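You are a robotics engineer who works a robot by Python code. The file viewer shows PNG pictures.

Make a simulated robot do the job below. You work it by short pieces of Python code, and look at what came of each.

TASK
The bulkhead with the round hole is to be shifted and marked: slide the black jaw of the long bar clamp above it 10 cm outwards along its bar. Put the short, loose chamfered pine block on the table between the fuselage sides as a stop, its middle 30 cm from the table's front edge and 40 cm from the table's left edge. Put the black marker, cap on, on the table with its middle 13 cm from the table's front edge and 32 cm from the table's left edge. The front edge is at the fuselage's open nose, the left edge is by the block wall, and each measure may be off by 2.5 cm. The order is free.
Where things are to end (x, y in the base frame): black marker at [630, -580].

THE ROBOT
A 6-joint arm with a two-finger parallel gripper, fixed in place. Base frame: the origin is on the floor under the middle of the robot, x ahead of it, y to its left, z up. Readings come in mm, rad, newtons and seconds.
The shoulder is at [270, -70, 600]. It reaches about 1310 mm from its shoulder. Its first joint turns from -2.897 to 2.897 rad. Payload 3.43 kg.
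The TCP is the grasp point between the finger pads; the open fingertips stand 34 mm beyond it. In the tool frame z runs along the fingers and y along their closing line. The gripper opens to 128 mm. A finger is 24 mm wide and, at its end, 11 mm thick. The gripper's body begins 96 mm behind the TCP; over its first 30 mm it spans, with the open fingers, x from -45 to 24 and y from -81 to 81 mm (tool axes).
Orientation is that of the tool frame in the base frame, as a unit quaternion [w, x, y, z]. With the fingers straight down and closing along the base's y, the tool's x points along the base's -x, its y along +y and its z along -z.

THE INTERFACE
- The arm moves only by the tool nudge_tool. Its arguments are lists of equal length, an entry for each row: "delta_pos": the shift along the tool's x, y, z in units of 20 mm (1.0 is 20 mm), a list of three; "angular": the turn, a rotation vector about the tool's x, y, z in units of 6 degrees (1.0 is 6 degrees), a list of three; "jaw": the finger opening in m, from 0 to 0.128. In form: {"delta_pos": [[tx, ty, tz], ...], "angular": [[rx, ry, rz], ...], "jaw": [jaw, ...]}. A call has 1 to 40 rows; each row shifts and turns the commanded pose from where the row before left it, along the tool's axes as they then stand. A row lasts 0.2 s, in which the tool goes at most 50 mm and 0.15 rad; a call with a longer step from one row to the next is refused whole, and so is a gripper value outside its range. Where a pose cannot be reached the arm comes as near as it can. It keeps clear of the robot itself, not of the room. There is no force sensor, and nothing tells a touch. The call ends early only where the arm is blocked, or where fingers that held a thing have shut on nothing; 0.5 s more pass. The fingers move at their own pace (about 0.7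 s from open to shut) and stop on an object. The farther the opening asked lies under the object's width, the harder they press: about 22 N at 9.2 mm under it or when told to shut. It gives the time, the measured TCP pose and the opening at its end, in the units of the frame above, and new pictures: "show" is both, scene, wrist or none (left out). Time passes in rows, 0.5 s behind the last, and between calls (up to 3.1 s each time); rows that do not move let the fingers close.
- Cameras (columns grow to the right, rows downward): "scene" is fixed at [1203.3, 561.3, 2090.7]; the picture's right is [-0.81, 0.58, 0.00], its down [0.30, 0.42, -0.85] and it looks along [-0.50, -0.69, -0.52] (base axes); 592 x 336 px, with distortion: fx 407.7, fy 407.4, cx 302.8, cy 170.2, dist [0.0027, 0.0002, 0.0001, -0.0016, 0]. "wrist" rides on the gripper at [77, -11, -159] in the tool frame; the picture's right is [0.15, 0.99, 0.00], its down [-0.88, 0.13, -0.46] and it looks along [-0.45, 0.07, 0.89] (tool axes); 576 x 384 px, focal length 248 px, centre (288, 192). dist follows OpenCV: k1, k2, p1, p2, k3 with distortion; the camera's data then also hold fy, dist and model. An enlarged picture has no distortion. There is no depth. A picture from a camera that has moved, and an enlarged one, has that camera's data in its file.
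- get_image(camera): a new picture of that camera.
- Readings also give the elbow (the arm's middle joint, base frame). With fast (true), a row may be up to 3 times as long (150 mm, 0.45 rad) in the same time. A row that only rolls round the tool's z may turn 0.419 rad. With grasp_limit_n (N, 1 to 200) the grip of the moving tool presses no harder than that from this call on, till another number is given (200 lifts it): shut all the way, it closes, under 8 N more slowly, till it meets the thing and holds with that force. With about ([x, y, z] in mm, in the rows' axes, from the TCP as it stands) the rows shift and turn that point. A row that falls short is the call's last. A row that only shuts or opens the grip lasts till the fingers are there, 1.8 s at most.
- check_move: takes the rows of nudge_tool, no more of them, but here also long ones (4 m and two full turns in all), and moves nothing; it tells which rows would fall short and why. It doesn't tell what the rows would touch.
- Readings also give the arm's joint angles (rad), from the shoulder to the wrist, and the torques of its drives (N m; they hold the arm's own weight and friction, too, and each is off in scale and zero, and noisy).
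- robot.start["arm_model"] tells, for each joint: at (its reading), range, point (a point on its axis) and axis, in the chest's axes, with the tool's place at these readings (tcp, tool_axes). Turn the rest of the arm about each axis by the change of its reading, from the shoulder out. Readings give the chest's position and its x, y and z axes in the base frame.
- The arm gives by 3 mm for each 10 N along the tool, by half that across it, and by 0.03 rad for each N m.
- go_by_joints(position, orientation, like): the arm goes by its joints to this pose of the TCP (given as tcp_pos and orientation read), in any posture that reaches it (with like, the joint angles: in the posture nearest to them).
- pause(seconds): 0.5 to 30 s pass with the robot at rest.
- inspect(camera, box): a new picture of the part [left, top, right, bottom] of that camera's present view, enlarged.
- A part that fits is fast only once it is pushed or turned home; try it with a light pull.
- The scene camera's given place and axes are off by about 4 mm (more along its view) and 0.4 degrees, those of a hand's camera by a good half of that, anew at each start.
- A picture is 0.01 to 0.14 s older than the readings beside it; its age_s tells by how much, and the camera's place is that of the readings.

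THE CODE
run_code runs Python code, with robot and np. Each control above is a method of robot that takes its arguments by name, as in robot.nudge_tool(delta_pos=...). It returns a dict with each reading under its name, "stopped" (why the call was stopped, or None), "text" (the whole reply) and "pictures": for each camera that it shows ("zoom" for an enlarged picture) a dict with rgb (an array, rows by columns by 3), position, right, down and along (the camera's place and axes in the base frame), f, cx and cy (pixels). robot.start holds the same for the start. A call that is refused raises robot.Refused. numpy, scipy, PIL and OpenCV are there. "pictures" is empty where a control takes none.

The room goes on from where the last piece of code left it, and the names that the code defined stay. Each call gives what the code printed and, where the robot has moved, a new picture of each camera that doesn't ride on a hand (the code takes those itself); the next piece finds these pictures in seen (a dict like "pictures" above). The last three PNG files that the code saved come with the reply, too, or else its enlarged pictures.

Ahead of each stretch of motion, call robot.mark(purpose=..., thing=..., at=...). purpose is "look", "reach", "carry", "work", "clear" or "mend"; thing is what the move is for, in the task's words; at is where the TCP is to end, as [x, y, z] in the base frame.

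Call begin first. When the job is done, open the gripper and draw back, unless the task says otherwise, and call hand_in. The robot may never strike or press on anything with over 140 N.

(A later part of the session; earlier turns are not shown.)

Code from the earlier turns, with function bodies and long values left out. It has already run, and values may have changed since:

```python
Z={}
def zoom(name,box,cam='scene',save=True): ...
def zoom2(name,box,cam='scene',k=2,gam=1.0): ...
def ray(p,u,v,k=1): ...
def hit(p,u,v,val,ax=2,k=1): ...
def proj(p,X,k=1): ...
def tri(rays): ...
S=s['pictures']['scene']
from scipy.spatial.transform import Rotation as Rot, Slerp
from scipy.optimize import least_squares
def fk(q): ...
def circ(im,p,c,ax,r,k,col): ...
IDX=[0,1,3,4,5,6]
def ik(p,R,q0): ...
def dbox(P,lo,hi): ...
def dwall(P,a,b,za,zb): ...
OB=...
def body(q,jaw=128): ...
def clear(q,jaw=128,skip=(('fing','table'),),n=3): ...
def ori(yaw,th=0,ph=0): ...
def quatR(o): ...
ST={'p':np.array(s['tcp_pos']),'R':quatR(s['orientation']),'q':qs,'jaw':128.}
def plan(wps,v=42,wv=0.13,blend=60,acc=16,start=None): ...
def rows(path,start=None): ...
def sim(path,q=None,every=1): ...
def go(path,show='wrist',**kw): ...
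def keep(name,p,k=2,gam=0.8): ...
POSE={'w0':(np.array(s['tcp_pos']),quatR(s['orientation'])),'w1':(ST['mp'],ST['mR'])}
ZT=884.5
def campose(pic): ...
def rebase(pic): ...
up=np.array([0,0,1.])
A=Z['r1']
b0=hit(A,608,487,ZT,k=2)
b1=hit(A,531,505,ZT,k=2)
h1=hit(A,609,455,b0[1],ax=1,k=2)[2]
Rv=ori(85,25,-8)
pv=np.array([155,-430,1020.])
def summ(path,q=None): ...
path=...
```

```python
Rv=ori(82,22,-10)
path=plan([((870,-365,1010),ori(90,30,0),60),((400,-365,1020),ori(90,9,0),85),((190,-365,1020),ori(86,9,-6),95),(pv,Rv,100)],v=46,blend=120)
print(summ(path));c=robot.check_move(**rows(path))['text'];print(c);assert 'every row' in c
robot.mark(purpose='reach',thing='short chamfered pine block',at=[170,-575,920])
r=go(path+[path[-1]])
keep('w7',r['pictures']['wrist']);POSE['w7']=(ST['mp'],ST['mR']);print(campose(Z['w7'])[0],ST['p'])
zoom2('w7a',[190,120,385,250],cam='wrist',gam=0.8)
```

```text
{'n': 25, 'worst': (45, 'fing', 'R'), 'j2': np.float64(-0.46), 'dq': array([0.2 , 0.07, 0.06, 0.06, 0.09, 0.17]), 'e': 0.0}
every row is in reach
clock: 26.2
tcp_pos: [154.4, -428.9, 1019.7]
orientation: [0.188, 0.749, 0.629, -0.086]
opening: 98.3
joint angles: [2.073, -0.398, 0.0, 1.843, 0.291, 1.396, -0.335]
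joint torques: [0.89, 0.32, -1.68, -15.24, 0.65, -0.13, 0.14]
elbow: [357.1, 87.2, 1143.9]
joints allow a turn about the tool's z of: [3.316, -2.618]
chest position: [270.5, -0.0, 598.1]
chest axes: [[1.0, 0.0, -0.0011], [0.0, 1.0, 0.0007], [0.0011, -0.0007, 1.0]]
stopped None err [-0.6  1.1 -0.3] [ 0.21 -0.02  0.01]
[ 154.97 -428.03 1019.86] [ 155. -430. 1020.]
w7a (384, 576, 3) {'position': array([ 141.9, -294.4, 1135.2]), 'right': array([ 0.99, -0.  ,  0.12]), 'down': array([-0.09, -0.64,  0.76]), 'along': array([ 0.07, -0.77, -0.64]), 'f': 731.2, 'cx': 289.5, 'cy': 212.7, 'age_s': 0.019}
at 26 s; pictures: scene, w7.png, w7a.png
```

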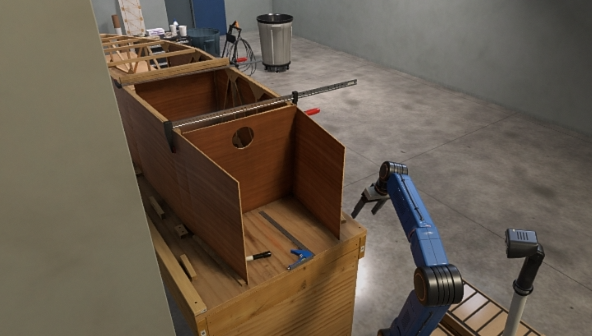

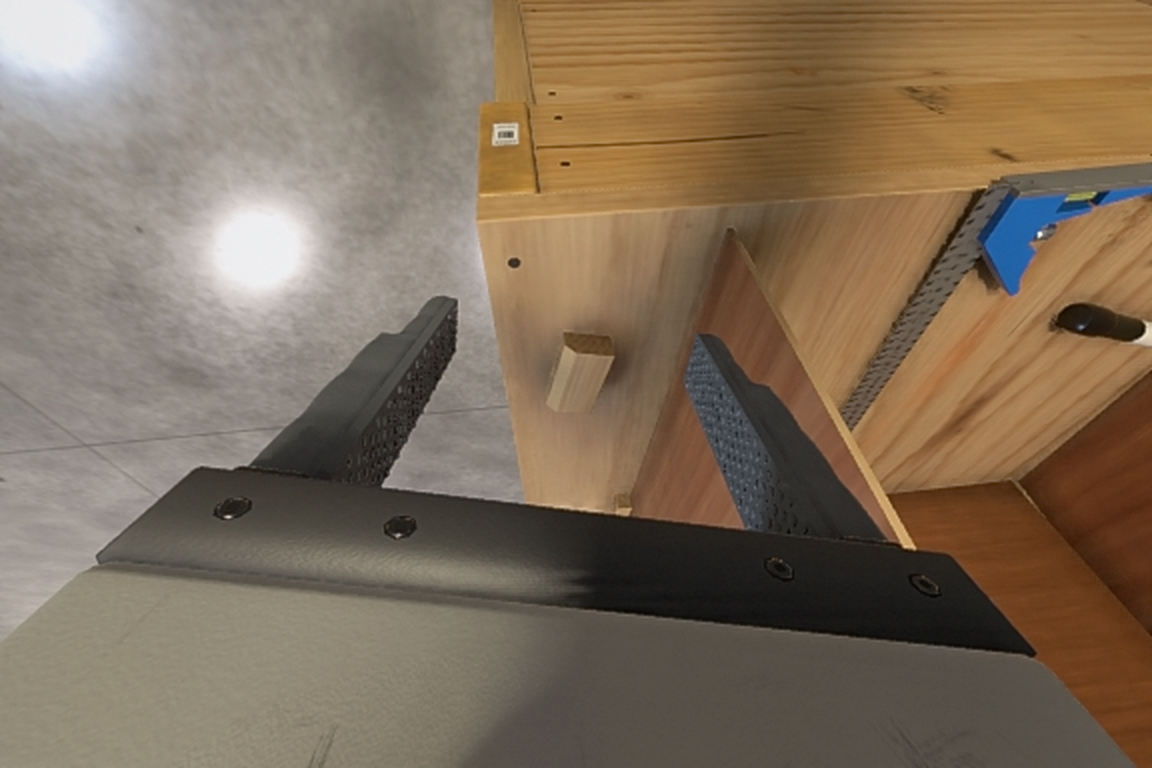

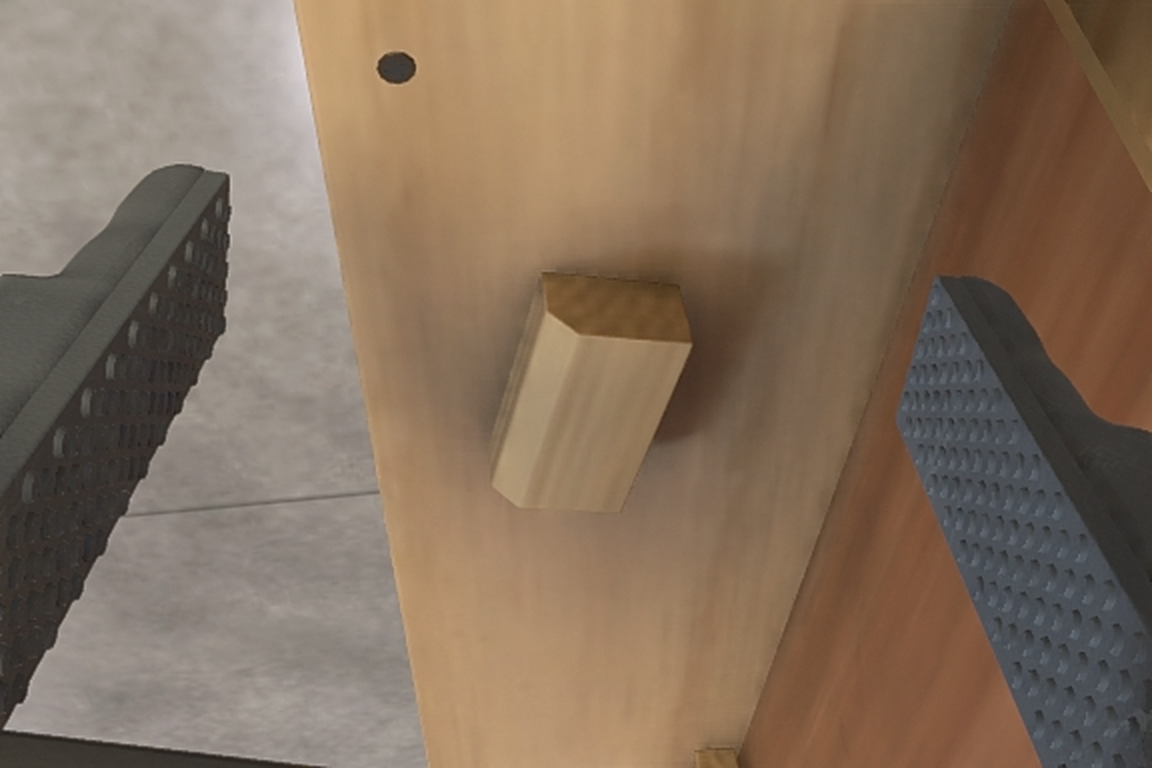

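```python
zoom2('w7b',[277,225,349,273],cam='wrist',gam=0.8)
A=Z['w7a']
print('screw',tri([ray(A,396,68,2),ray(Z['r1'],809,555,2)]),'corner',tri([ray(A,541,273,2),ray(Z['r1'],608,487,2)]))
for zt in (882.5,):
    print('table corner',hit(Z['w7'],477,222,zt,k=2),hit(Z['w7'],985,189,zt,k=2),'panel foot',hit(Z['w7'],727,229,zt,k=2),hit(A,1020,0,zt,k=2),hit(A,740,755,zt,k=2))
    bb=[hit(A,*uv,zt,k=2) for uv in [(541,273),(679,285)]];print('bottom',bb)
    for h in (19,20,21,22):
        print(h,[hit(A,*uv,zt+h,k=2) for uv in [(692,344),(581,334),(622,513),(519,508)]])
    for h in (12,13,14): print(h,[hit(A,*uv,zt+h,k=2) for uv in [(547,311),(492,485)]])
    print('far piece',hit(A,695,749,zt,k=2),hit(A,735,748,zt,k=2))
    print('panel edge up',hit(Z['w7'],903,547,-469,ax=1,k=2))
```

```text
w7b (384, 576, 3) {'position': array([ 141.9, -294.4, 1135.2]), 'right': array([ 0.99, -0.  ,  0.12]), 'down': array([-0.09, -0.64,  0.76]), 'along': array([ 0.07, -0.77, -0.64]), 'f': 1980.3, 'cx': 88.0, 'cy': -264.0, 'age_s': 0.019}
screw (array([ 133.44, -474.46,  887.34]), [0.1735469774694684, 0.17354697746952671]) corner (array([ 161.56, -536.75,  886.39]), [0.29578443524970194, 0.2957844352497175])
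table corner [ 115.32 -448.62  882.5 ] [ 421.38 -449.75  882.5 ] panel foot [ 263.49 -464.79  882.5 ] [ 264.5  -472.84  882.5 ] [ 231.95 -803.27  882.5 ]
bottom [array([ 161.86, -540.12,  882.5 ]), array([ 195.79, -548.21,  882.5 ])]
19 [array([ 195.87, -549.28,  901.5 ]), array([ 169.25, -542.42,  901.5 ]), array([ 180.28, -614.32,  901.5 ]), array([ 152.43, -607.54,  901.5 ])]
20 [array([ 195.64, -548.19,  902.5 ]), array([ 169.13, -541.35,  902.5 ]), array([ 180.11, -612.96,  902.5 ]), array([ 152.38, -606.2 ,  902.5 ])]
21 [array([ 195.4, -547.1,  903.5]), array([ 169.02, -540.29,  903.5 ]), array([ 179.95, -611.59,  903.5 ]), array([ 152.34, -604.86,  903.5 ])]
22 [array([ 195.17, -546.01,  904.5 ]), array([ 168.9 , -539.23,  904.5 ]), array([ 179.78, -610.22,  904.5 ]), array([ 152.29, -603.52,  904.5 ])]
12 [array([ 162.04, -540.97,  894.5 ]), array([ 145.87, -605.5 ,  894.5 ])]
13 [array([ 161.95, -539.95,  895.5 ]), array([ 145.86, -604.2 ,  895.5 ])]
14 [array([ 161.87, -538.92,  896.5 ]), array([ 145.84, -602.91,  896.5 ])]
far piece [ 214.03 -794.28  882.5 ] [ 229.52 -797.06  882.5 ]
panel edge up [ 266.21 -469.   1080.11]
at 26 s; pictures: w7b.png
```

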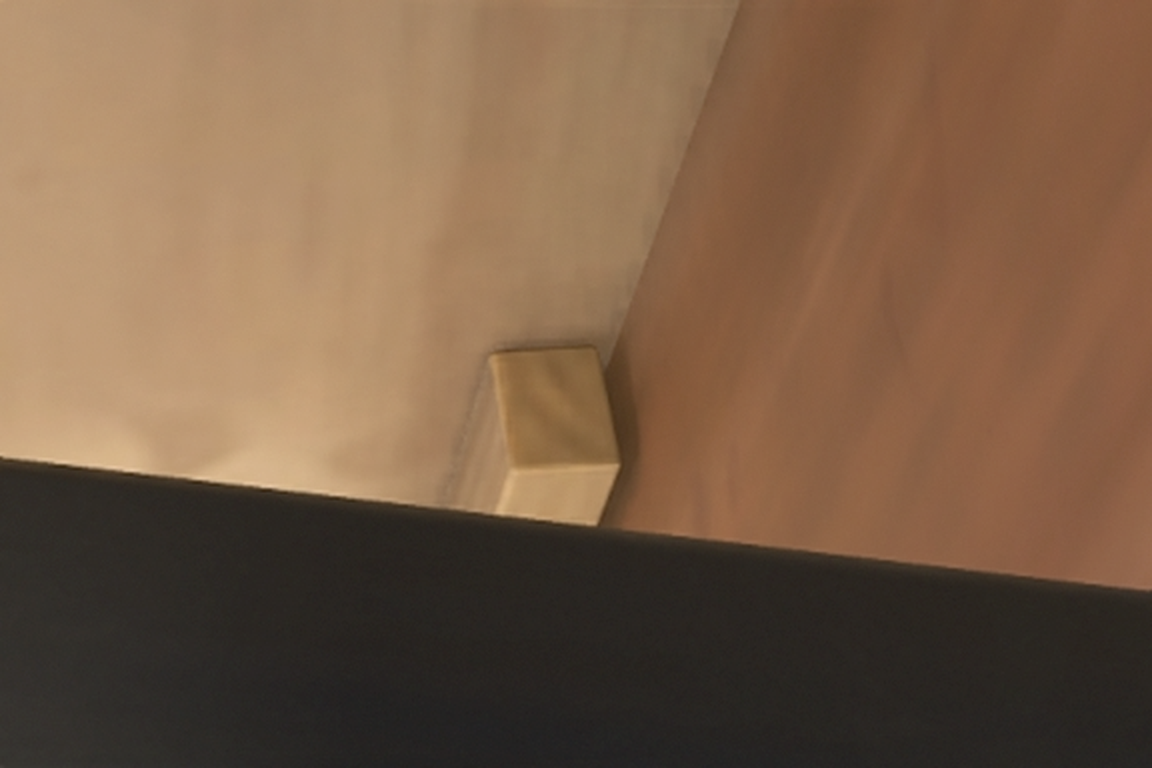

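```python
ZT=883.5
OB['R']=lambda P:np.minimum(dwall(P,(267,-465),(227,-878),1360,1380),dwall(P,(227,-878),(205,-1400),1380,1380))
Rb=ori(166.3,14,0);cb=np.array([171,-575.5,ZT+7]);gb=cb-34*Rb[:,2]
preb=gb-45*Rb[:,2]
path=plan([((135,-525,1000),ori(135,17,-5),95),(preb,Rb,88)],wv=0.14,blend=150)
q=sim(path);print(gb,clear(ik(gb,Rb,q)[0],88,skip=()))
c=robot.check_move(**rows(path))['text'];print(c);assert 'every row' in c and summ(path)['worst'][0]>28
robot.mark(purpose='reach',thing='short chamfered pine block',at=gb.round(0).tolist())
r=go(path+[path[-1]])
keep('w8',r['pictures']['wrist']);POSE['w8']=(ST['mp'],ST['mR']);print(campose(Z['w8'])[0],ST['p'])
zoom2('w8a',[210,100,375,210],cam='wrist',gam=0.8)
```

```text
0 [ 154. -434. 1019.] [ 2.07 -0.39  1.84  0.3   1.4  -0.37] 0.0 [(49, 'fing', 'R'), (53, 'hand', 'R')]
1 [ 152. -443. 1017.] [ 2.07 -0.36  1.82  0.31  1.41 -0.46] 0.0 [(48, 'fing', 'R'), (52, 'hand', 'R')]
2 [ 149. -457. 1014.] [ 2.07 -0.32  1.8   0.32  1.44 -0.6 ] 0.0 [(49, 'fing', 'R'), (51, 'hand', 'R')]
3 [ 146. -471. 1011.] [ 2.06 -0.28  1.77  0.33  1.47 -0.73] 0.0 [(50, 'fing', 'R'), (52, 'hand', 'R')]
4 [ 143. -485. 1008.] [ 2.06 -0.24  1.74  0.33  1.5  -0.86] 0.0 [(53, 'fing', 'R'), (54, 'hand', 'R')]
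5 [ 141. -499. 1006.] [ 2.04 -0.19  1.71  0.33  1.53 -0.98] 0.0 [(57, 'fing', 'R'), (57, 'hand', 'R')]
6 [ 139. -512. 1002.] [ 2.03 -0.15  1.68  0.32  1.56 -1.1 ] 0.0 [(61, 'hand', 'R'), (62, 'fing', 'R')]
7 [ 139. -525.  997.] [ 2.01 -0.12  1.65  0.31  1.58 -1.22] 0.0 [(63, 'hand', 'R'), (65, 'fing', 'R')]
8 [ 141. -537.  990.] [ 1.99 -0.09  1.64  0.29  1.59 -1.34] 0.0 [(65, 'hand', 'R'), (68, 'fing', 'R')]
9 [ 144. -549.  983.] [ 1.97 -0.07  1.63  0.28  1.59 -1.46] 0.0 [(66, 'hand', 'R'), (70, 'fing', 'R')]
10 [ 148. -561.  975.] [ 1.94 -0.05  1.62  0.26  1.59 -1.57] 0.0 [(68, 'hand', 'R'), (72, 'fing', 'R')]
11 [ 151. -568.  969.] [ 1.92 -0.03  1.61  0.25  1.58 -1.65] 0.0 [(69, 'hand', 'R'), (74, 'fing', 'R')]
12 [ 152. -571.  967.] [ 1.92 -0.03  1.61  0.24  1.58 -1.68] 0.0 [(70, 'hand', 'R'), (74, 'fing', 'R')]
[ 163.01 -573.55  923.49] [(4, 'fing', 'table'), (59, 'hand', 'R'), (64, 'fing', 'R')]
every row is in reach
clock: 29.3
tcp_pos: [151.1, -573.0, 965.8]
orientation: [0.121, 0.119, 0.985, -0.014]
opening: 89.2
joint angles: [1.922, -0.026, 0.0, 1.611, 0.244, 1.585, -1.682]
joint torques: [2.01, -18.84, -0.76, -14.98, 0.61, 0.25, 0.19]
elbow: [260.0, -98.1, 1171.4]
joints allow a turn about the tool's z of: [4.538, -1.222]
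chest position: [270.4, -0.5, 598.1]
chest axes: [[1.0, 0.0, -0.001], [0.0, 1.0, 0.0017], [0.001, -0.0017, 1.0]]
stopped None err [-1.33 -2.03 -1.35] [ 0.07 -0.01 -0.07]
[ 151.2  -570.84  965.67] [ 152.43 -570.97  967.15]
w8a (384, 576, 3) {'position': array([  38.7, -555. , 1101.4]), 'right': array([ 0.1 ,  0.99, -0.03]), 'down': array([ 0.75, -0.05,  0.66]), 'along': array([ 0.65, -0.09, -0.75]), 'f': 864.1, 'cx': 272.3, 'cy': 321.2, 'age_s': 0.034}
at 29 s; pictures: scene, w8.png, w8a.png
```

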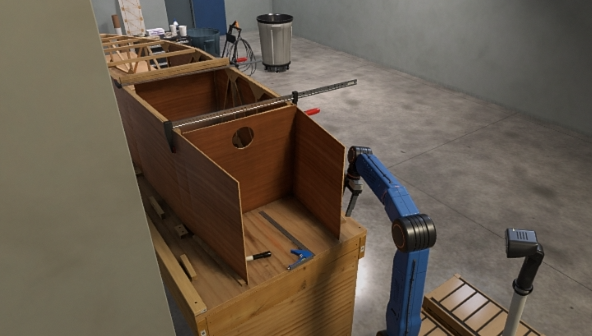

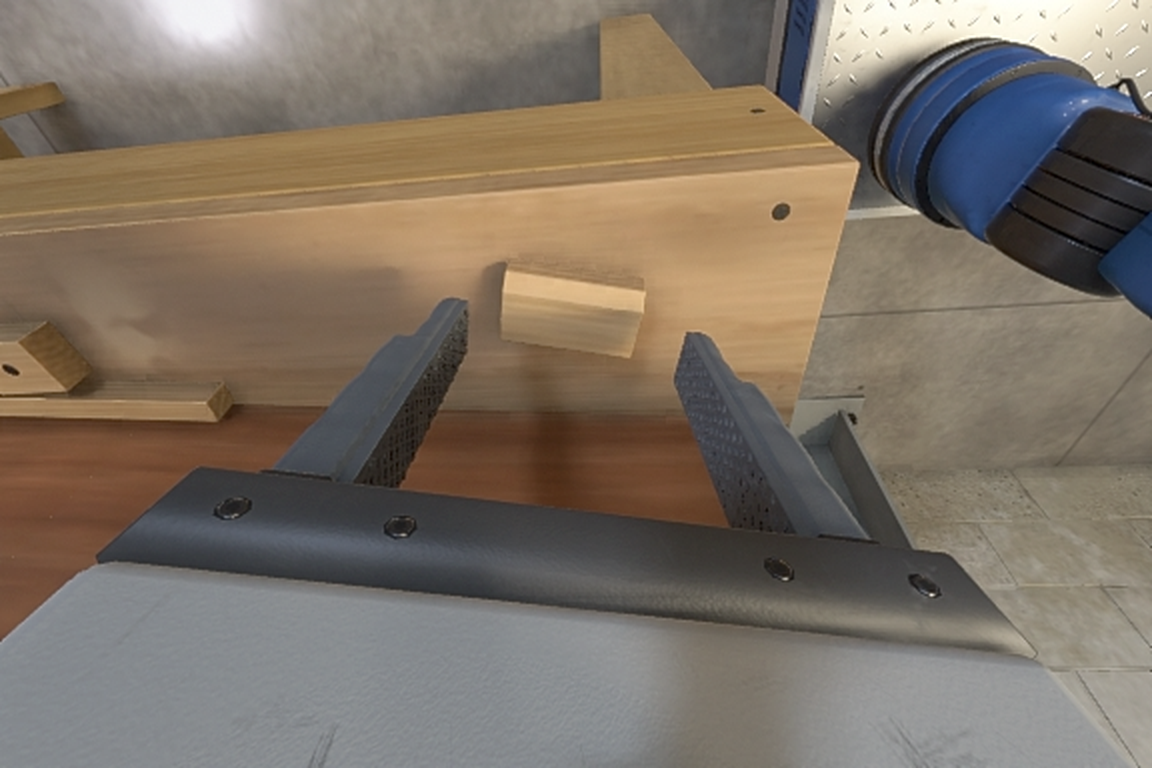

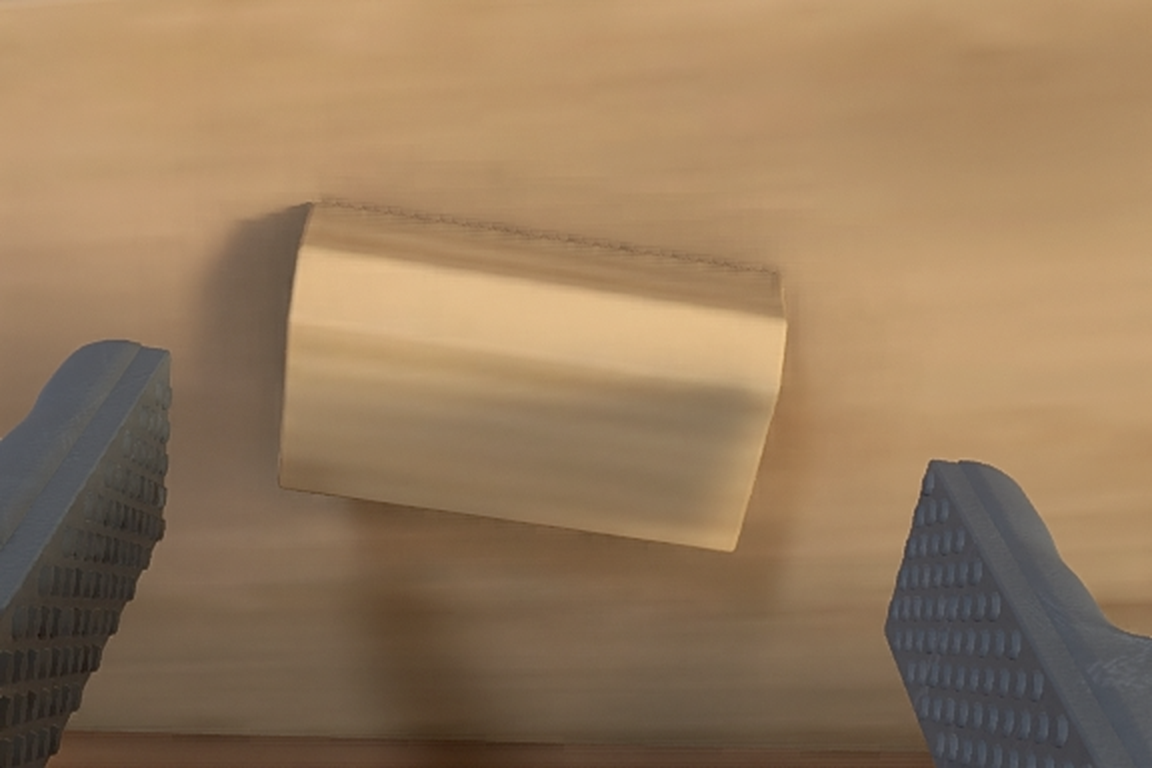

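```python
sc=tri([ray(Z['w7a'],396,68,2),ray(Z['w8'],781,211,2)]);print('screw',sc)
C=[tri([ray(Z['w7a'],*a,2),ray(Z['w8a'],*b,2)]) for a,b in [((541,273),(779,272)),((547,311),(786,320)),((492,485),(301,246)),((692,344),(734,551)),((622,513),(279,487))]]
for c in C: print(c)
zt=(sc[0][2]+C[0][0][2])/2
P=[hit(Z['w8a'],*uv,zt+h,k=2) for uv,h in [((786,320),13),((301,246),13),((734,551),20),((279,487),20)]]
cen=np.mean(P,0);print(zt,P,cen)
assert abs(zt-883.5)<3 and np.linalg.norm(cen[:2]-cb[:2])<5
off=ST['p']-campose(Z['w8'])[0]
cb=np.array([cen[0]+1,cen[1],zt+6.5]);gb=cb-34*Rb[:,2]+off*0.7
path=plan([(gb,Rb,88)],v=22,acc=11)+[(gb,Rb,88),(gb,Rb,50),(gb,Rb,50)]
r=go(path)
keep('w9',r['pictures']['wrist']);POSE['w9']=(ST['mp'],ST['mR']);print(campose(Z['w9'])[0],ST['p'])
GB=(campose(Z['w9'])[0],Rb.copy());BC=np.array([cen[0],cen[1],zt+10])
```

```text
screw (array([ 133.13, -479.84,  880.16]), [0.09354856816460123, 0.09354856816460785])
(array([ 161.75, -541.34,  881.02]), [0.2698132128253523, 0.26981321282534815])
(array([ 161.87, -541.26,  894.02]), [0.24575923430311575, 0.24575923430302782])
(array([ 145.6 , -605.35,  894.34]), [0.3470015487881456, 0.3470015487881555])
(array([ 195.74, -549.51,  901.04]), [0.27246247717373007, 0.2724624771737297])
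(array([ 179.88, -614.26,  901.05]), [0.573910976616811, 0.5739109766167322])
880.5886523985591 [array([ 161.86, -541.15,  893.59]), array([ 145.63, -605.36,  893.59]), array([ 195.77, -549.4 ,  900.59]), array([ 179.56, -614.09,  900.59])] [ 170.7  -577.5   897.09]
clock: 31.3
tcp_pos: [163.3, -576.6, 921.8]
orientation: [0.121, 0.119, 0.985, -0.014]
opening: 67.0
joint angles: [1.897, -0.028, 0.0, 1.703, 0.244, 1.491, -1.681]
joint torques: [1.24, -19.06, -1.93, -15.1, 0.62, 0.33, 0.23]
elbow: [260.9, -96.6, 1175.4]
joints allow a turn about the tool's z of: [4.538, -1.222]
chest position: [270.4, -0.5, 598.1]
chest axes: [[1.0, 0.0, -0.001], [0.0, 1.0, 0.0017], [0.001, -0.0017, 1.0]]
stopped None err [-1.27 -0.95  0.68] [ 0.07 -0.01 -0.07]
[ 164.14 -576.2   920.67] [ 164.57 -575.65  921.12]
at 31 s; pictures: scene, w9.png
```

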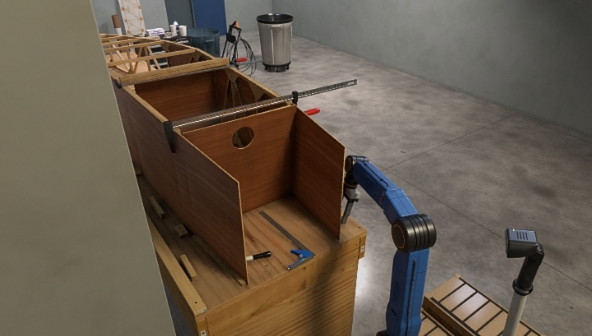

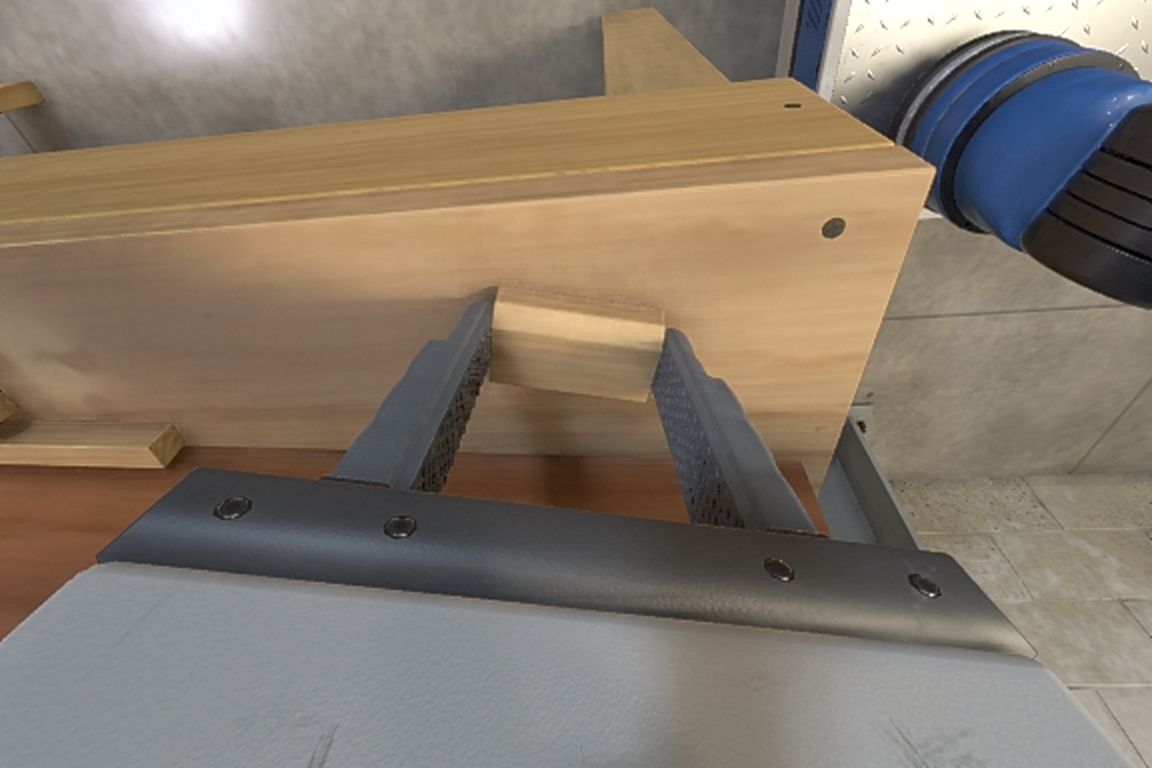

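```python
ZT=880.6
bt=GB[1].T@(BC-GB[0]);print(bt)
Rq=ori(90,14,0);pq=np.array([550,-750.5,ZT+10])-Rq@bt
path=plan([(ST['p']+[-12,5,60],Rb,50),((150,-370,1000),ori(138,13,0),50),((400,-365,1005),ori(105,11,0),50),((520,-620,990),Rq,50),(pq+30*up,Rq,50)],blend=100)
q=sim(path)
c=robot.check_move(**rows(path))['text'];print(c);assert 'every row' in c and summ(path)['worst'][0]>30
robot.mark(purpose='carry',thing='short chamfered pine block',at=pq.round(0).tolist())
r=go(path+[path[-1]])
keep('w10',r['pictures']['wrist']);POSE['w10']=(ST['mp'],ST['mR']);print(campose(Z['w10'])[0],ST['p'])
```

```text
[ 0.79  0.3  30.8 ]
0 [ 162. -575.  932.] [ 1.9  -0.03  1.69  0.24  1.51 -1.68] 0.0 [(60, 'hand', 'R'), (67, 'fing', 'R')]
1 [ 157. -572.  957.] [ 1.91 -0.03  1.63  0.24  1.56 -1.67] 0.0 [(65, 'hand', 'R'), (72, 'fing', 'R')]
2 [ 153. -553.  981.] [ 1.93 -0.06  1.62  0.24  1.6  -1.64] 0.0 [(68, 'hand', 'R'), (77, 'fing', 'R')]
3 [ 152. -514.  986.] [ 1.96 -0.13  1.67  0.24  1.6  -1.57] 0.0 [(66, 'hand', 'R'), (79, 'fing', 'R')]
4 [ 151. -473.  990.] [ 1.99 -0.2   1.73  0.24  1.6  -1.51] 0.0 [(76, 'hand', 'R'), (81, 'fing', 'R')]
5 [ 154. -436.  994.] [ 2.02 -0.27  1.78  0.23  1.6  -1.43] 0.0 [(87, 'hand', 'R'), (89, 'fing', 'R')]
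6 [ 166. -407.  997.] [ 2.03 -0.33  1.82  0.22  1.61 -1.34] 0.0 [(91, 'hand', 'R'), (94, 'fing', 'R')]
7 [ 185. -386.  999.] [ 1.99 -0.39  1.85  0.21  1.6  -1.2 ] 0.0 [(89, 'hand', 'R'), (96, 'fing', 'R')]
8 [ 213. -373. 1001.] [ 1.91 -0.43  1.87  0.19  1.59 -1.02] 0.0 [(80, 'hand', 'R'), (84, 'fing', 'R')]
9 [ 250. -368. 1002.] [ 1.77 -0.46  1.89  0.15  1.57 -0.79] 0.0 [(64, 'hand', 'R'), (69, 'fing', 'R')]
10 [ 290. -367. 1003.] [ 1.59 -0.47  1.89  0.11  1.55 -0.53] 0.0 [(48, 'hand', 'R'), (62, 'fing', 'R')]
11 [ 330. -369. 1003.] [ 1.42 -0.47  1.89  0.06  1.53 -0.27] 0.0 [(38, 'hand', 'R'), (73, 'fing', 'R')]
12 [ 364. -377. 1003.] [ 1.28 -0.44  1.87  0.01  1.51 -0.05] 0.0 [(45, 'hand', 'R'), (89, 'fing', 'R')]
13 [ 394. -394. 1003.] [ 1.19 -0.4   1.84 -0.02  1.49  0.1 ] 0.0 [(59, 'hand', 'R'), (103, 'wrist', 'R')]
14 [ 419. -418. 1002.] [ 1.14 -0.34  1.81 -0.04  1.47  0.21] 0.0 [(76, 'hand', 'R'), (109, 'wrist', 'R')]
15 [ 440. -450. 1000.] [ 1.11 -0.28  1.77 -0.06  1.45  0.28] 0.0 [(90, 'hand', 'R'), (115, 'wrist', 'R')]
16 [ 457. -486.  998.] [ 1.11 -0.21  1.72 -0.07  1.43  0.33] 0.0 [(103, 'hand', 'R'), (124, 'wrist', 'R')]
17 [ 474. -523.  996.] [ 1.11 -0.15  1.67 -0.08  1.41  0.37] 0.0 [(119, 'hand', 'R'), (128, 'fore', 'R')]
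18 [ 492. -560.  994.] [ 1.1  -0.08  1.61 -0.09  1.4   0.41] 0.0 [(129, 'fore', 'R'), (141, 'hand', 'R')]
19 [ 508. -597.  990.] [ 1.1  -0.01  1.55 -0.1   1.39  0.45] 0.0 [(129, 'fore', 'R'), (139, 'hand', 'L')]
20 [ 521. -634.  983.] [ 1.11  0.06  1.48 -0.11  1.38  0.46] 0.0 [(127, 'fore', 'R'), (129, 'hand', 'L')]
21 [ 532. -671.  974.] [ 1.12  0.12  1.42 -0.11  1.37  0.46] 0.0 [(121, 'hand', 'L'), (123, 'fore', 'R')]
22 [ 541. -709.  962.] [ 1.13  0.19  1.36 -0.11  1.37  0.45] 0.0 [(116, 'hand', 'L'), (118, 'fore', 'R')]
23 [ 547. -734.  954.] [ 1.14  0.24  1.32 -0.1   1.36  0.44] 0.0 [(113, 'hand', 'L'), (116, 'fore', 'R')]
24 [ 550. -744.  951.] [ 1.14  0.26  1.3  -0.1   1.36  0.44] 0.0 [(107, 'fing', 'bulk'), (107, 'hand', 'bulk')]
every row is in reach
clock: 37.3
tcp_pos: [547.6, -747.4, 950.2]
orientation: [0.085, 0.701, 0.703, -0.086]
opening: 67.0
joint angles: [1.147, 0.255, 0.0, 1.293, -0.101, 1.372, 0.431]
joint torques: [0.31, -32.2, -1.93, -16.7, 0.16, 0.15, 0.21]
elbow: [346.8, -241.0, 1143.3]
joints allow a turn about the tool's z of: [2.443, -3.316]
chest position: [271.1, -1.2, 599.4]
chest axes: [[1.0, -0.0001, -0.0014], [0.0001, 1.0, 0.0024], [0.0014, -0.0024, 1.0]]
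stopped None err [-2.1  -3.59 -0.48] [0.11 0.1  0.15]
[ 547.57 -746.74  949.69] [ 549.7  -743.81  950.68]
at 37 s; pictures: scene, w10.png
```

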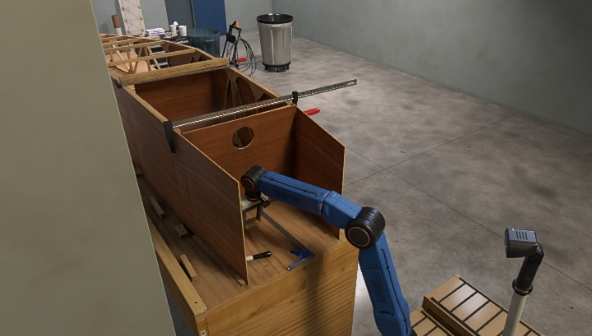

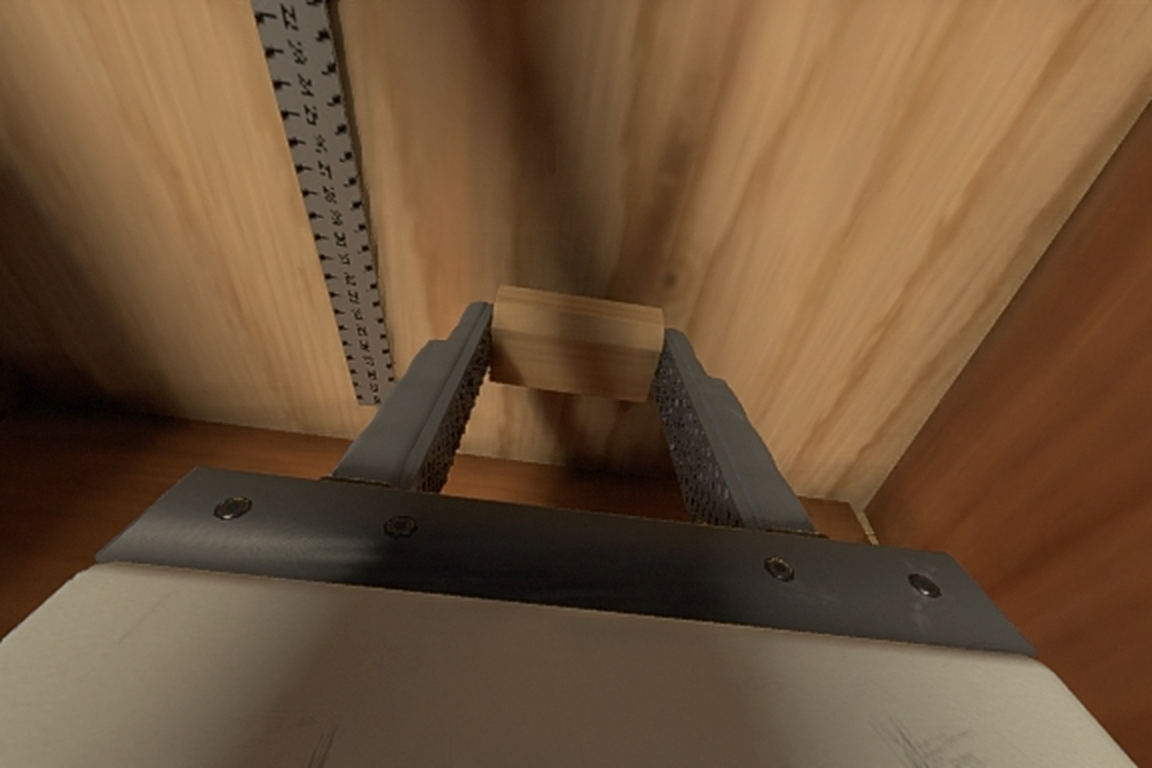

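```python
print('bulk',hit(Z['w10'],30,403,ZT,k=2),hit(Z['w10'],570,467,ZT,k=2),hit(Z['w10'],850,502,ZT,k=2))
g=pq+np.array([1.5,2.5,0.3])
path=plan([(g,Rq,50)],v=16,acc=8)+[(g,Rq,50),(g,Rq,50),(g,Rq,76),(g,Rq,90)]
r=go(path)
keep('w11',r['pictures']['wrist']);POSE['w11']=(ST['mp'],ST['mR']);print(campose(Z['w11'])[0],ST['p'])
zoom2('h2',[272,82,332,116],gam=0.6)
```

```text
bulk [ 233.43 -883.16  880.6 ] [ 560.53 -880.55  880.6 ] [ 749.23 -880.89  880.6 ]
clock: 39.6
tcp_pos: [550.5, -743.7, 922.2]
orientation: [0.088, 0.701, 0.702, -0.085]
opening: 89.8
joint angles: [1.143, 0.243, 0.0, 1.372, -0.101, 1.302, 0.442]
joint torques: [1.08, -31.32, -0.84, -16.09, 0.22, -0.04, 0.26]
elbow: [343.9, -234.8, 1145.6]
joints allow a turn about the tool's z of: [2.443, -3.316]
chest position: [271.1, -1.1, 599.4]
chest axes: [[1.0, 0.0, -0.0014], [0.0, 1.0, 0.0024], [0.0014, -0.0024, 1.0]]
stopped None err [-0.7  -2.39  1.22] [-0.06 -0.23  0.11]
[ 550.58 -741.56  920.65] [ 551.2  -741.31  920.98]
h2 (335, 592, 3) {'position': array([1203.3,  561.3, 2090.7]), 'right': array([-0.81,  0.58,  0.  ]), 'down': array([ 0.3 ,  0.42, -0.85]), 'along': array([-0.5 , -0.69, -0.52]), 'f': 4009.4, 'cx': 303.1, 'cy': 868.0, 'age_s': 0.036}
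at 40 s; pictures: scene, w11.png, h2.png
```

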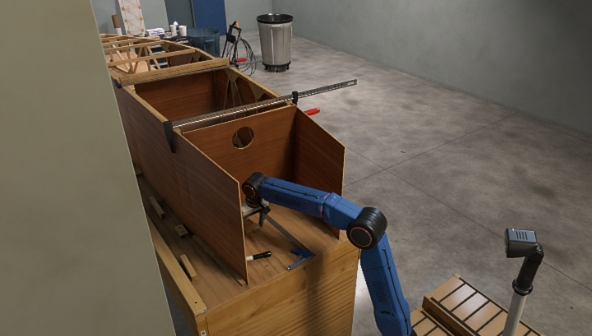

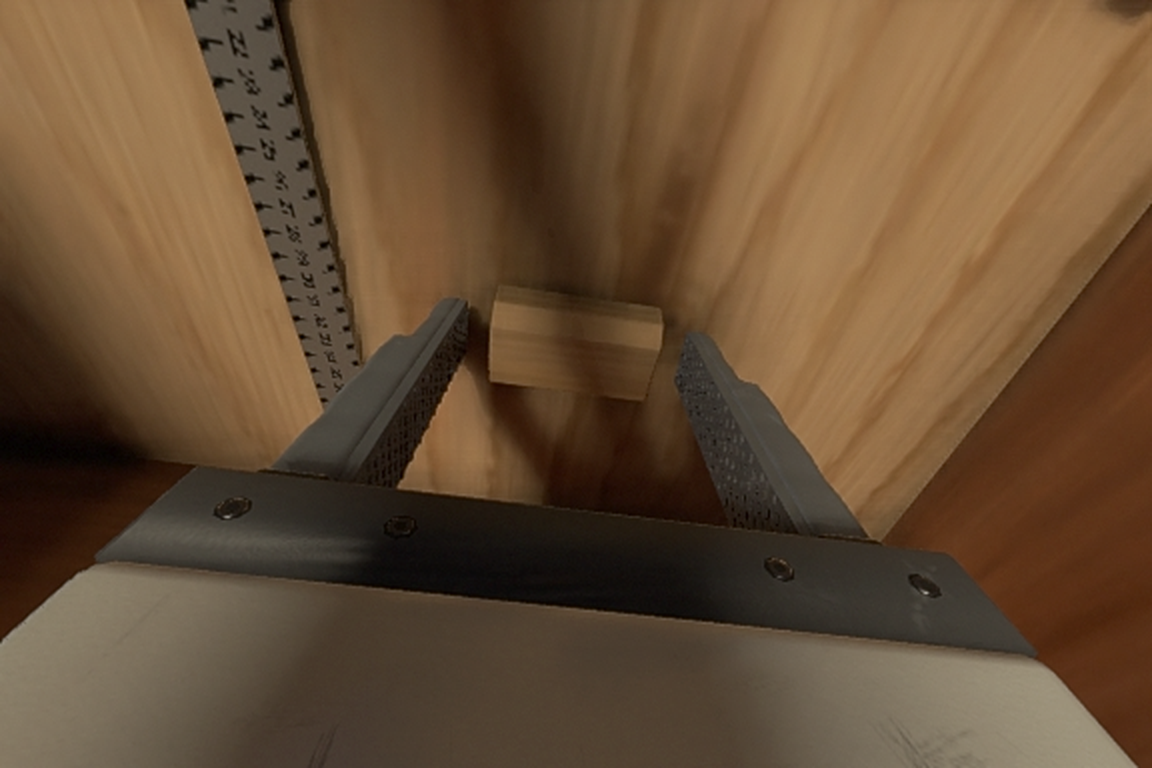

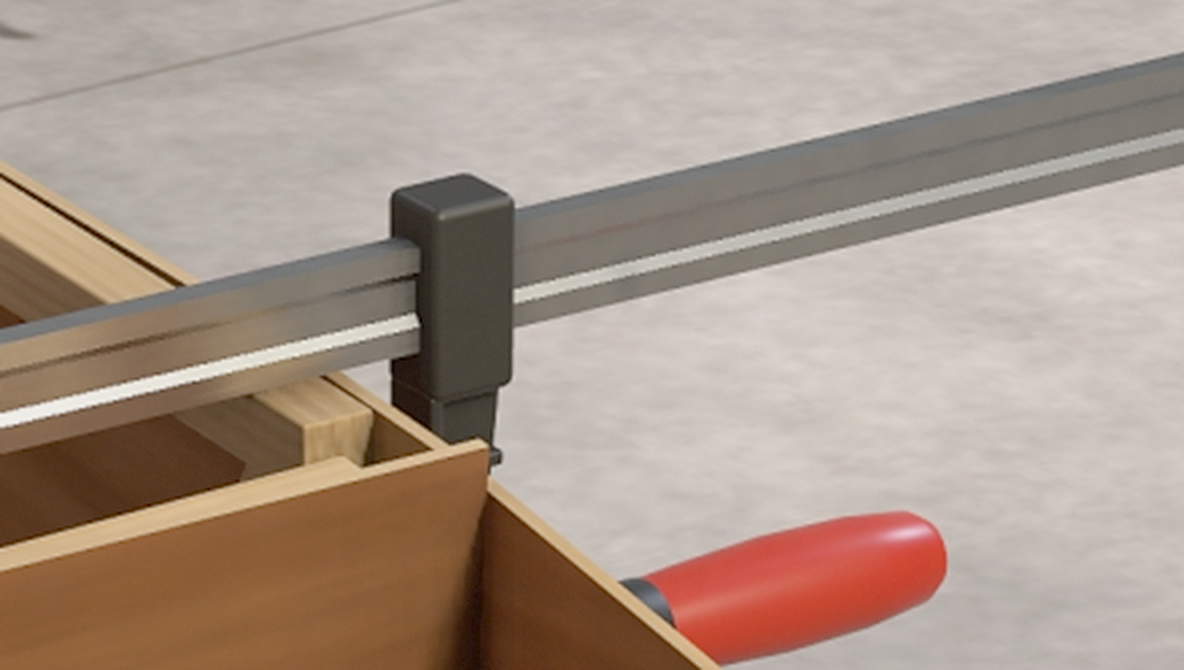

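```python
P=[hit(Z['w11'],*uv,ZT+h,k=2) for uv,h in [((494,301),13),((663,323),13),((644,401),20),((490,381),20)]];print('block',np.mean(P,0))
KP=[('r1',(809,555),(133.1,-479.8,880.6)),('r1',(608,487),(161.75,-541.3,880.8)),('r1',(917,587),hit(Z['w8'],859,163,ZT,k=2)),
('d',(1041,484),hit(Z['w1b'],665,270,ZT,k=2)),('d',(972,500),hit(Z['w1b'],752,528,ZT,k=2)),('f',(623,328),hit(Z['w2a'],734,463,ZT,k=2)),
('d',(381,433),hit(Z['w6'],639,128,ZT,k=2)),('d',(440,410),hit(Z['w6'],591,121,ZT,k=2)),('s6',(805,4),hit(Z['w10'],360,405,ZT+2,k=2))]
def adj(p,x):
    Rr=Rot.from_rotvec(x[:3]).as_matrix();q=dict(p);q['position']=p['position']+x[3:]
    for k_ in('right','down','along'):q[k_]=Rr@p[k_]
    return q
def res(x): return np.r_[np.concatenate([(proj(adj(Z[n],x),X,2)-uv)/2/Z[n]['f']*1800/1.5 for n,uv,X in KP]),x[:3]/0.007,x[3:]/4]
o=least_squares(res,np.zeros(6));XS=o.x;print(np.degrees(XS[:3]),XS[3:],o.fun)
H=adj(Z['h2'],XS);I=adj(Z['i'],XS);SA=adj(S,XS);Bz=adj(Z['b'],XS)
print('bulk TR',hit(H,487,445,-881,1,2),'TL',hit(I,499,342,-881,1,2),'BR',hit(SA,877,585,-881,1,3))
print('R front top',hit(SA,1034,441,-466,1,3),'L front top',hit(SA,716,546,-470,1,3))
for y in (-890,-900,-910,-920,-930,-940):
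    print(y,'head top',hit(H,452,192,y,1,2),'bar bottom at jaw',hit(H,415,352,y,1,2),'bar bottom L',hit(I,388,287,y,1,2),'end',hit(Bz,471,92,y,1),'handle',hit(H,940,553,y,1,2))
y=-915
print('head front face',[hit(H,*uv,y+11,1,2) for uv in [(441,213),(513,196),(441,397),(511,381)]],'back',hit(H,390,192,y-11,1,2))
print('handle',[hit(H,*uv,y,1,2) for uv in [(800,527),(815,642),(640,578)]],'pin',hit(H,496,456,y,1,2))
for z in (1365,1375,1385): print(z,'R side top',hit(H,0,163,z,k=2),hit(H,445,443,z,k=2),hit(H,492,480,z,k=2),hit(H,725,668,z,k=2),hit(SA,1034,441,z,k=3))
```

```text
block [ 549.99 -749.96  897.1 ]
[0.14 0.04 0.16] [-0.11 -3.39 -2.03] [ 0.06  0.25  0.44  0.2  -0.33 -0.97 -1.42  0.21 -1.63 -0.19  0.99  0.03
  0.92  0.23  0.75 -0.49  0.11  0.85  0.34  0.1   0.4  -0.03 -0.85 -0.51]
bulk TR [ 204.31 -881.   1368.92] TL [ 749.2  -881.   1377.39] BR [ 237.53 -881.    879.14]
R front top [ 272.28 -466.   1352.51] L front top [ 723.42 -470.   1361.44]
-890 head top [ 207.41 -890.   1428.71] bar bottom at jaw [ 218.19 -890.   1392.19] bar bottom L [ 779.26 -890.   1402.23] end [-170.73 -890.   1386.37] handle [  62.07 -890.   1303.6 ]
-900 head top [ 200.54 -900.   1424.15] bar bottom at jaw [ 211.39 -900.   1387.38] bar bottom L [ 776.33 -900.   1397.49] end [-180.22 -900.   1381.52] handle [  54.19 -900.   1298.18]
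-910 head top [ 193.66 -910.   1419.59] bar bottom at jaw [ 204.59 -910.   1382.57] bar bottom L [ 773.4  -910.   1392.75] end [-189.7  -910.   1376.67] handle [  46.31 -910.   1292.76]
-920 head top [ 186.78 -920.   1415.03] bar bottom at jaw [ 197.78 -920.   1377.76] bar bottom L [ 770.48 -920.   1388.01] end [-199.19 -920.   1371.82] handle [  38.43 -920.   1287.34]
-930 head top [ 179.91 -930.   1410.47] bar bottom at jaw [ 190.98 -930.   1372.95] bar bottom L [ 767.55 -930.   1383.27] end [-208.68 -930.   1366.97] handle [  30.55 -930.   1281.92]
-940 head top [ 173.03 -940.   1405.92] bar bottom at jaw [ 184.18 -940.   1368.14] bar bottom L [ 764.62 -940.   1378.53] end [-218.17 -940.   1362.12] handle [  22.67 -940.   1276.49]
head front face [array([ 200.94, -904.  , 1417.9 ]), array([ 180.52, -904.  , 1417.59]), array([ 201.42, -904.  , 1372.57]), array([ 181.33, -904.  , 1371.89])] back [ 200.28 -926.   1416.13]
handle [array([  86.62, -915.  , 1307.89]), array([  81.36, -915.  , 1275.77]), array([ 135.44, -915.  , 1306.45])] pin [ 178.11 -915.   1348.49]
1365 R side top [  193.27 -1113.13  1365.  ] [ 206.2  -895.54 1365.  ] [ 210.   -870.86 1365.  ] [ 229.21 -753.52 1365.  ] [ 288.08 -448.63 1365.  ]
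1375 R side top [  207.22 -1090.03  1375.  ] [ 219.98 -875.46 1375.  ] [ 223.72 -851.12 1375.  ] [ 242.67 -735.39 1375.  ] [ 300.72 -434.72 1375.  ]
1385 R side top [  221.18 -1066.94  1385.  ] [ 233.76 -855.37 1385.  ] [ 237.45 -831.37 1385.  ] [ 256.13 -717.27 1385.  ] [ 313.37 -420.81 1385.  ]
at 40 s; pictures: none, as the robot has not moved
```

```python
def oriH(pitch,yaw=0,roll=0):
    R=np.c_[[-1,0,0],[0,0,-1],[0,-1,0]].astype(float)
    return Rot.from_euler('z',yaw,degrees=True).as_matrix()@Rot.from_euler('x',pitch,degrees=True).as_matrix()@R@Rot.from_euler('z',roll,degrees=True).as_matrix()
OB['R']=lambda P:np.minimum(dwall(P,(267,-465),(208,-881),1358,1372),dwall(P,(208,-881),(190,-1400),1372,1375))
OB['bar']=lambda P:dbox(P,(-215,-940,1365),(790,-905,1420))
Rj=oriH(14);print(Rj)
pj=np.array([70,-770,1320.])
path=plan([(ST['p']+[-3,14,65],Rq,90),((400,-365,1130),ori(120,12,4),90),((130,-360,1220),ori(160,8,20),90),((75,-600,1310),oriH(32),90),(pj,Rj,90)],v=46,wv=0.14,blend=120)
q=sim(path)
print(robot.check_move(**rows(path))['text'])
for x in (80,-20):
    qq,e=ik(np.array([x,-925,1285.]),oriH(10),q);print(qq,e,clear(qq,55))
```

```text
[[-1.    0.    0.  ]
 [ 0.    0.24 -0.97]
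 [ 0.   -0.97 -0.24]]
0 [ 551. -739.  932.] [ 1.14  0.24  1.35 -0.1   1.32  0.45] 0.0 [(110, 'hand', 'L'), (112, 'fing', 'bulk')]
1 [ 549. -733.  958.] [ 1.14  0.24  1.31 -0.1   1.37  0.44] 0.0 [(111, 'hand', 'L'), (117, 'fore', 'R')]
2 [ 542. -714.  989.] [ 1.13  0.21  1.29 -0.1   1.43  0.42] 0.0 [(116, 'hand', 'L'), (118, 'fore', 'R')]
3 [ 527. -676. 1006.] [ 1.13  0.14  1.34 -0.1   1.44  0.36] 0.0 [(118, 'fore', 'R'), (129, 'hand', 'L')]
4 [ 511. -637. 1022.] [ 1.13  0.06  1.4  -0.09  1.46  0.31] 0.0 [(119, 'fore', 'R'), (141, 'hand', 'L')]
5 [ 495. -598. 1038.] [ 1.13 -0.01  1.44 -0.08  1.48  0.25] 0.0 [(119, 'fore', 'R'), (150, 'hand', 'R')]
6 [ 479. -558. 1053.] [ 1.13 -0.07  1.48 -0.08  1.51  0.19] 0.0 [(120, 'fore', 'R'), (128, 'hand', 'R')]
7 [ 463. -519. 1069.] [ 1.13 -0.14  1.51 -0.07  1.55  0.13] 0.0 [(107, 'hand', 'R'), (120, 'fore', 'R')]
8 [ 447. -480. 1084.] [ 1.12 -0.2   1.53 -0.07  1.59  0.07] 0.0 [(90, 'hand', 'R'), (115, 'wrist', 'R')]
9 [ 429. -442. 1100.] [ 1.13 -0.26  1.54 -0.06  1.64  0.01] 0.0 [(80, 'hand', 'R'), (105, 'fing', 'R')]
10 [ 407. -412. 1115.] [ 1.15 -0.31  1.55 -0.06  1.68 -0.08] 0.0 [(73, 'hand', 'R'), (89, 'fing', 'R')]
11 [ 380. -389. 1130.] [ 1.2  -0.35  1.54 -0.05  1.72 -0.22] 0.0 [(64, 'hand', 'R'), (75, 'fing', 'R')]
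12 [ 347. -373. 1145.] [ 1.29 -0.38  1.53 -0.04  1.75 -0.39] 0.0 [(51, 'hand', 'R'), (58, 'fing', 'R')]
13 [ 310. -365. 1160.] [ 1.42 -0.4   1.51 -0.02  1.77 -0.62] 0.0 [(40, 'hand', 'R'), (45, 'fing', 'R')]
14 [ 268. -363. 1174.] [ 1.6  -0.41  1.48  0.02  1.78 -0.9 ] 0.0 [(44, 'hand', 'R'), (49, 'fing', 'R')]
15 [ 226. -363. 1188.] [ 1.78 -0.4   1.45  0.08  1.78 -1.18] 0.0 [(65, 'hand', 'R'), (72, 'fing', 'R')]
16 [ 189. -369. 1203.] [ 1.94 -0.37  1.4   0.14  1.78 -1.41] 0.0 [(85, 'hand', 'R'), (95, 'fing', 'R')]
17 [ 158. -384. 1218.] [ 2.05 -0.34  1.36  0.19  1.75 -1.6 ] 0.0 [(102, 'hand', 'R'), (116, 'fing', 'R')]
18 [ 133. -406. 1233.] [ 2.12 -0.31  1.32  0.24  1.7  -1.73] 0.0 [(113, 'hand', 'R'), (132, 'fing', 'R')]
19 [ 115. -437. 1248.] [ 2.15 -0.28  1.29  0.29  1.62 -1.82] 0.0 [(120, 'hand', 'R'), (135, 'fing', 'R')]
20 [ 104. -475. 1263.] [ 2.15 -0.25  1.27  0.33  1.52 -1.88] 0.0 [(122, 'hand', 'R'), (133, 'neck', 'R')]
21 [  94. -517. 1279.] [ 2.14 -0.21  1.25  0.38  1.4  -1.94] 0.0 [(125, 'hand', 'R'), (131, 'neck', 'R')]
22 [  85. -559. 1293.] [ 2.12 -0.18  1.24  0.43  1.29 -2.  ] 0.0 [(129, 'hand', 'R'), (133, 'neck', 'R')]
23 [  79. -601. 1304.] [ 2.1  -0.14  1.23  0.47  1.17 -2.05] 0.0 [(131, 'hand', 'R'), (136, 'neck', 'R')]
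24 [  75. -645. 1311.] [ 2.07 -0.11  1.22  0.51  1.05 -2.09] 0.0 [(130, 'hand', 'R'), (135, 'neck', 'R')]
25 [  72. -690. 1315.] [ 2.04 -0.06  1.22  0.55  0.93 -2.11] 0.0 [(125, 'fore', 'R'), (126, 'hand', 'R')]
26 [  71. -732. 1318.] [ 2.01 -0.02  1.21  0.59  0.82 -2.14] 0.0 [(113, 'fore', 'R'), (122, 'hand', 'R')]
27 [  70. -759. 1319.] [ 1.99  0.01  1.2   0.61  0.75 -2.16] 0.0 [(99, 'fing', 'bar'), (107, 'fore', 'R')]
28 [  70. -770. 1320.] [ 1.98  0.02  1.2   0.63  0.72 -2.18] 0.0 [(88, 'fing', 'bar'), (104, 'fore', 'R')]
every row is in reach
[ 1.87  0.25  0.    1.03  0.59  0.56 -2.14] 3.460356969346753e-13 [(37, 'fing', 'bar'), (60, 'hand', 'bar'), (63, 'fore', 'R')]
[ 2.01  0.33  0.    0.91  0.75  0.67 -2.28] 5.584898300606943e-10 [(37, 'fing', 'bar'), (60, 'hand', 'bar'), (91, 'neck', 'bar')]
at 40 s; pictures: scene
```

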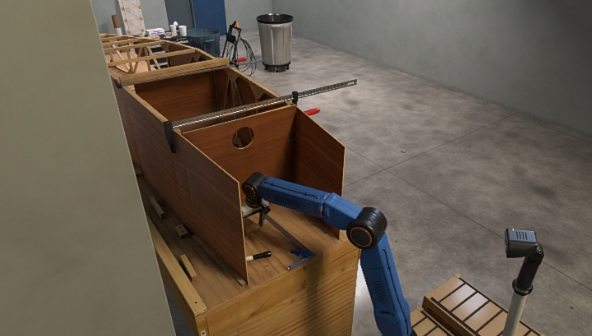

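```python
pj=np.array([65,-760,1325.])
path=plan([(ST['p']+[-3,14,65],Rq,90),((405,-350,1130),ori(122,12,4),90),((130,-348,1220),ori(158,8,20),80),((72,-600,1312),oriH(32),75),(pj,Rj,70)],v=46,wv=0.14,blend=120)
sm=summ(path);c=robot.check_move(**rows(path))['text'];print(sm,c);assert 'every row' in c and sm['worst'][0]>45
robot.mark(purpose='reach',thing='black jaw of the long bar clamp',at=[100,-915,1295])
r=go(path+[path[-1]])
keep('w12',r['pictures']['wrist']);POSE['w12']=(ST['mp'],ST['mR']);print(campose(Z['w12'])[0],ST['p'])
zoom2('w12a',[185,120,380,250],cam='wrist',gam=0.6)
```

```text
{'n': 29, 'worst': (55, 'hand', 'R'), 'j2': np.float64(-0.43), 'dq': array([0.2 , 0.07, 0.06, 0.06, 0.12, 0.28]), 'e': 0.0} every row is in reach
clock: 46.2
tcp_pos: [66.3, -762.7, 1325.1]
orientation: [-0.002, -0.001, 0.789, -0.615]
opening: 70.3
joint angles: [2.002, 0.012, 0.0, 1.194, 0.641, 0.744, -2.185]
joint torques: [2.26, -19.29, 0.27, -14.88, 0.78, -0.8, 0.28]
elbow: [248.8, -116.8, 1171.6]
joints allow a turn about the tool's z of: [5.061, -0.698]
chest position: [270.8, -0.8, 599.5]
chest axes: [[1.0, -0.0001, -0.0009], [0.0001, 1.0, 0.0018], [0.0009, -0.0018, 1.0]]
stopped None err [ 1.3 -2.7  0.1] [ 0.13  0.25 -0.05]
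[  65.8  -758.83 1323.57] [  65. -760. 1325.]
w12a (384, 576, 3) {'position': array([ -10.8, -607.2, 1373.3]), 'right': array([-0.15,  0.24, -0.96]), 'down': array([ 0.88,  0.47, -0.02]), 'along': array([ 0.45, -0.85, -0.28]), 'f': 731.2, 'cx': 304.2, 'cy': 212.7, 'age_s': 0.042}
at 46 s; pictures: scene, w12.png, w12a.png
```

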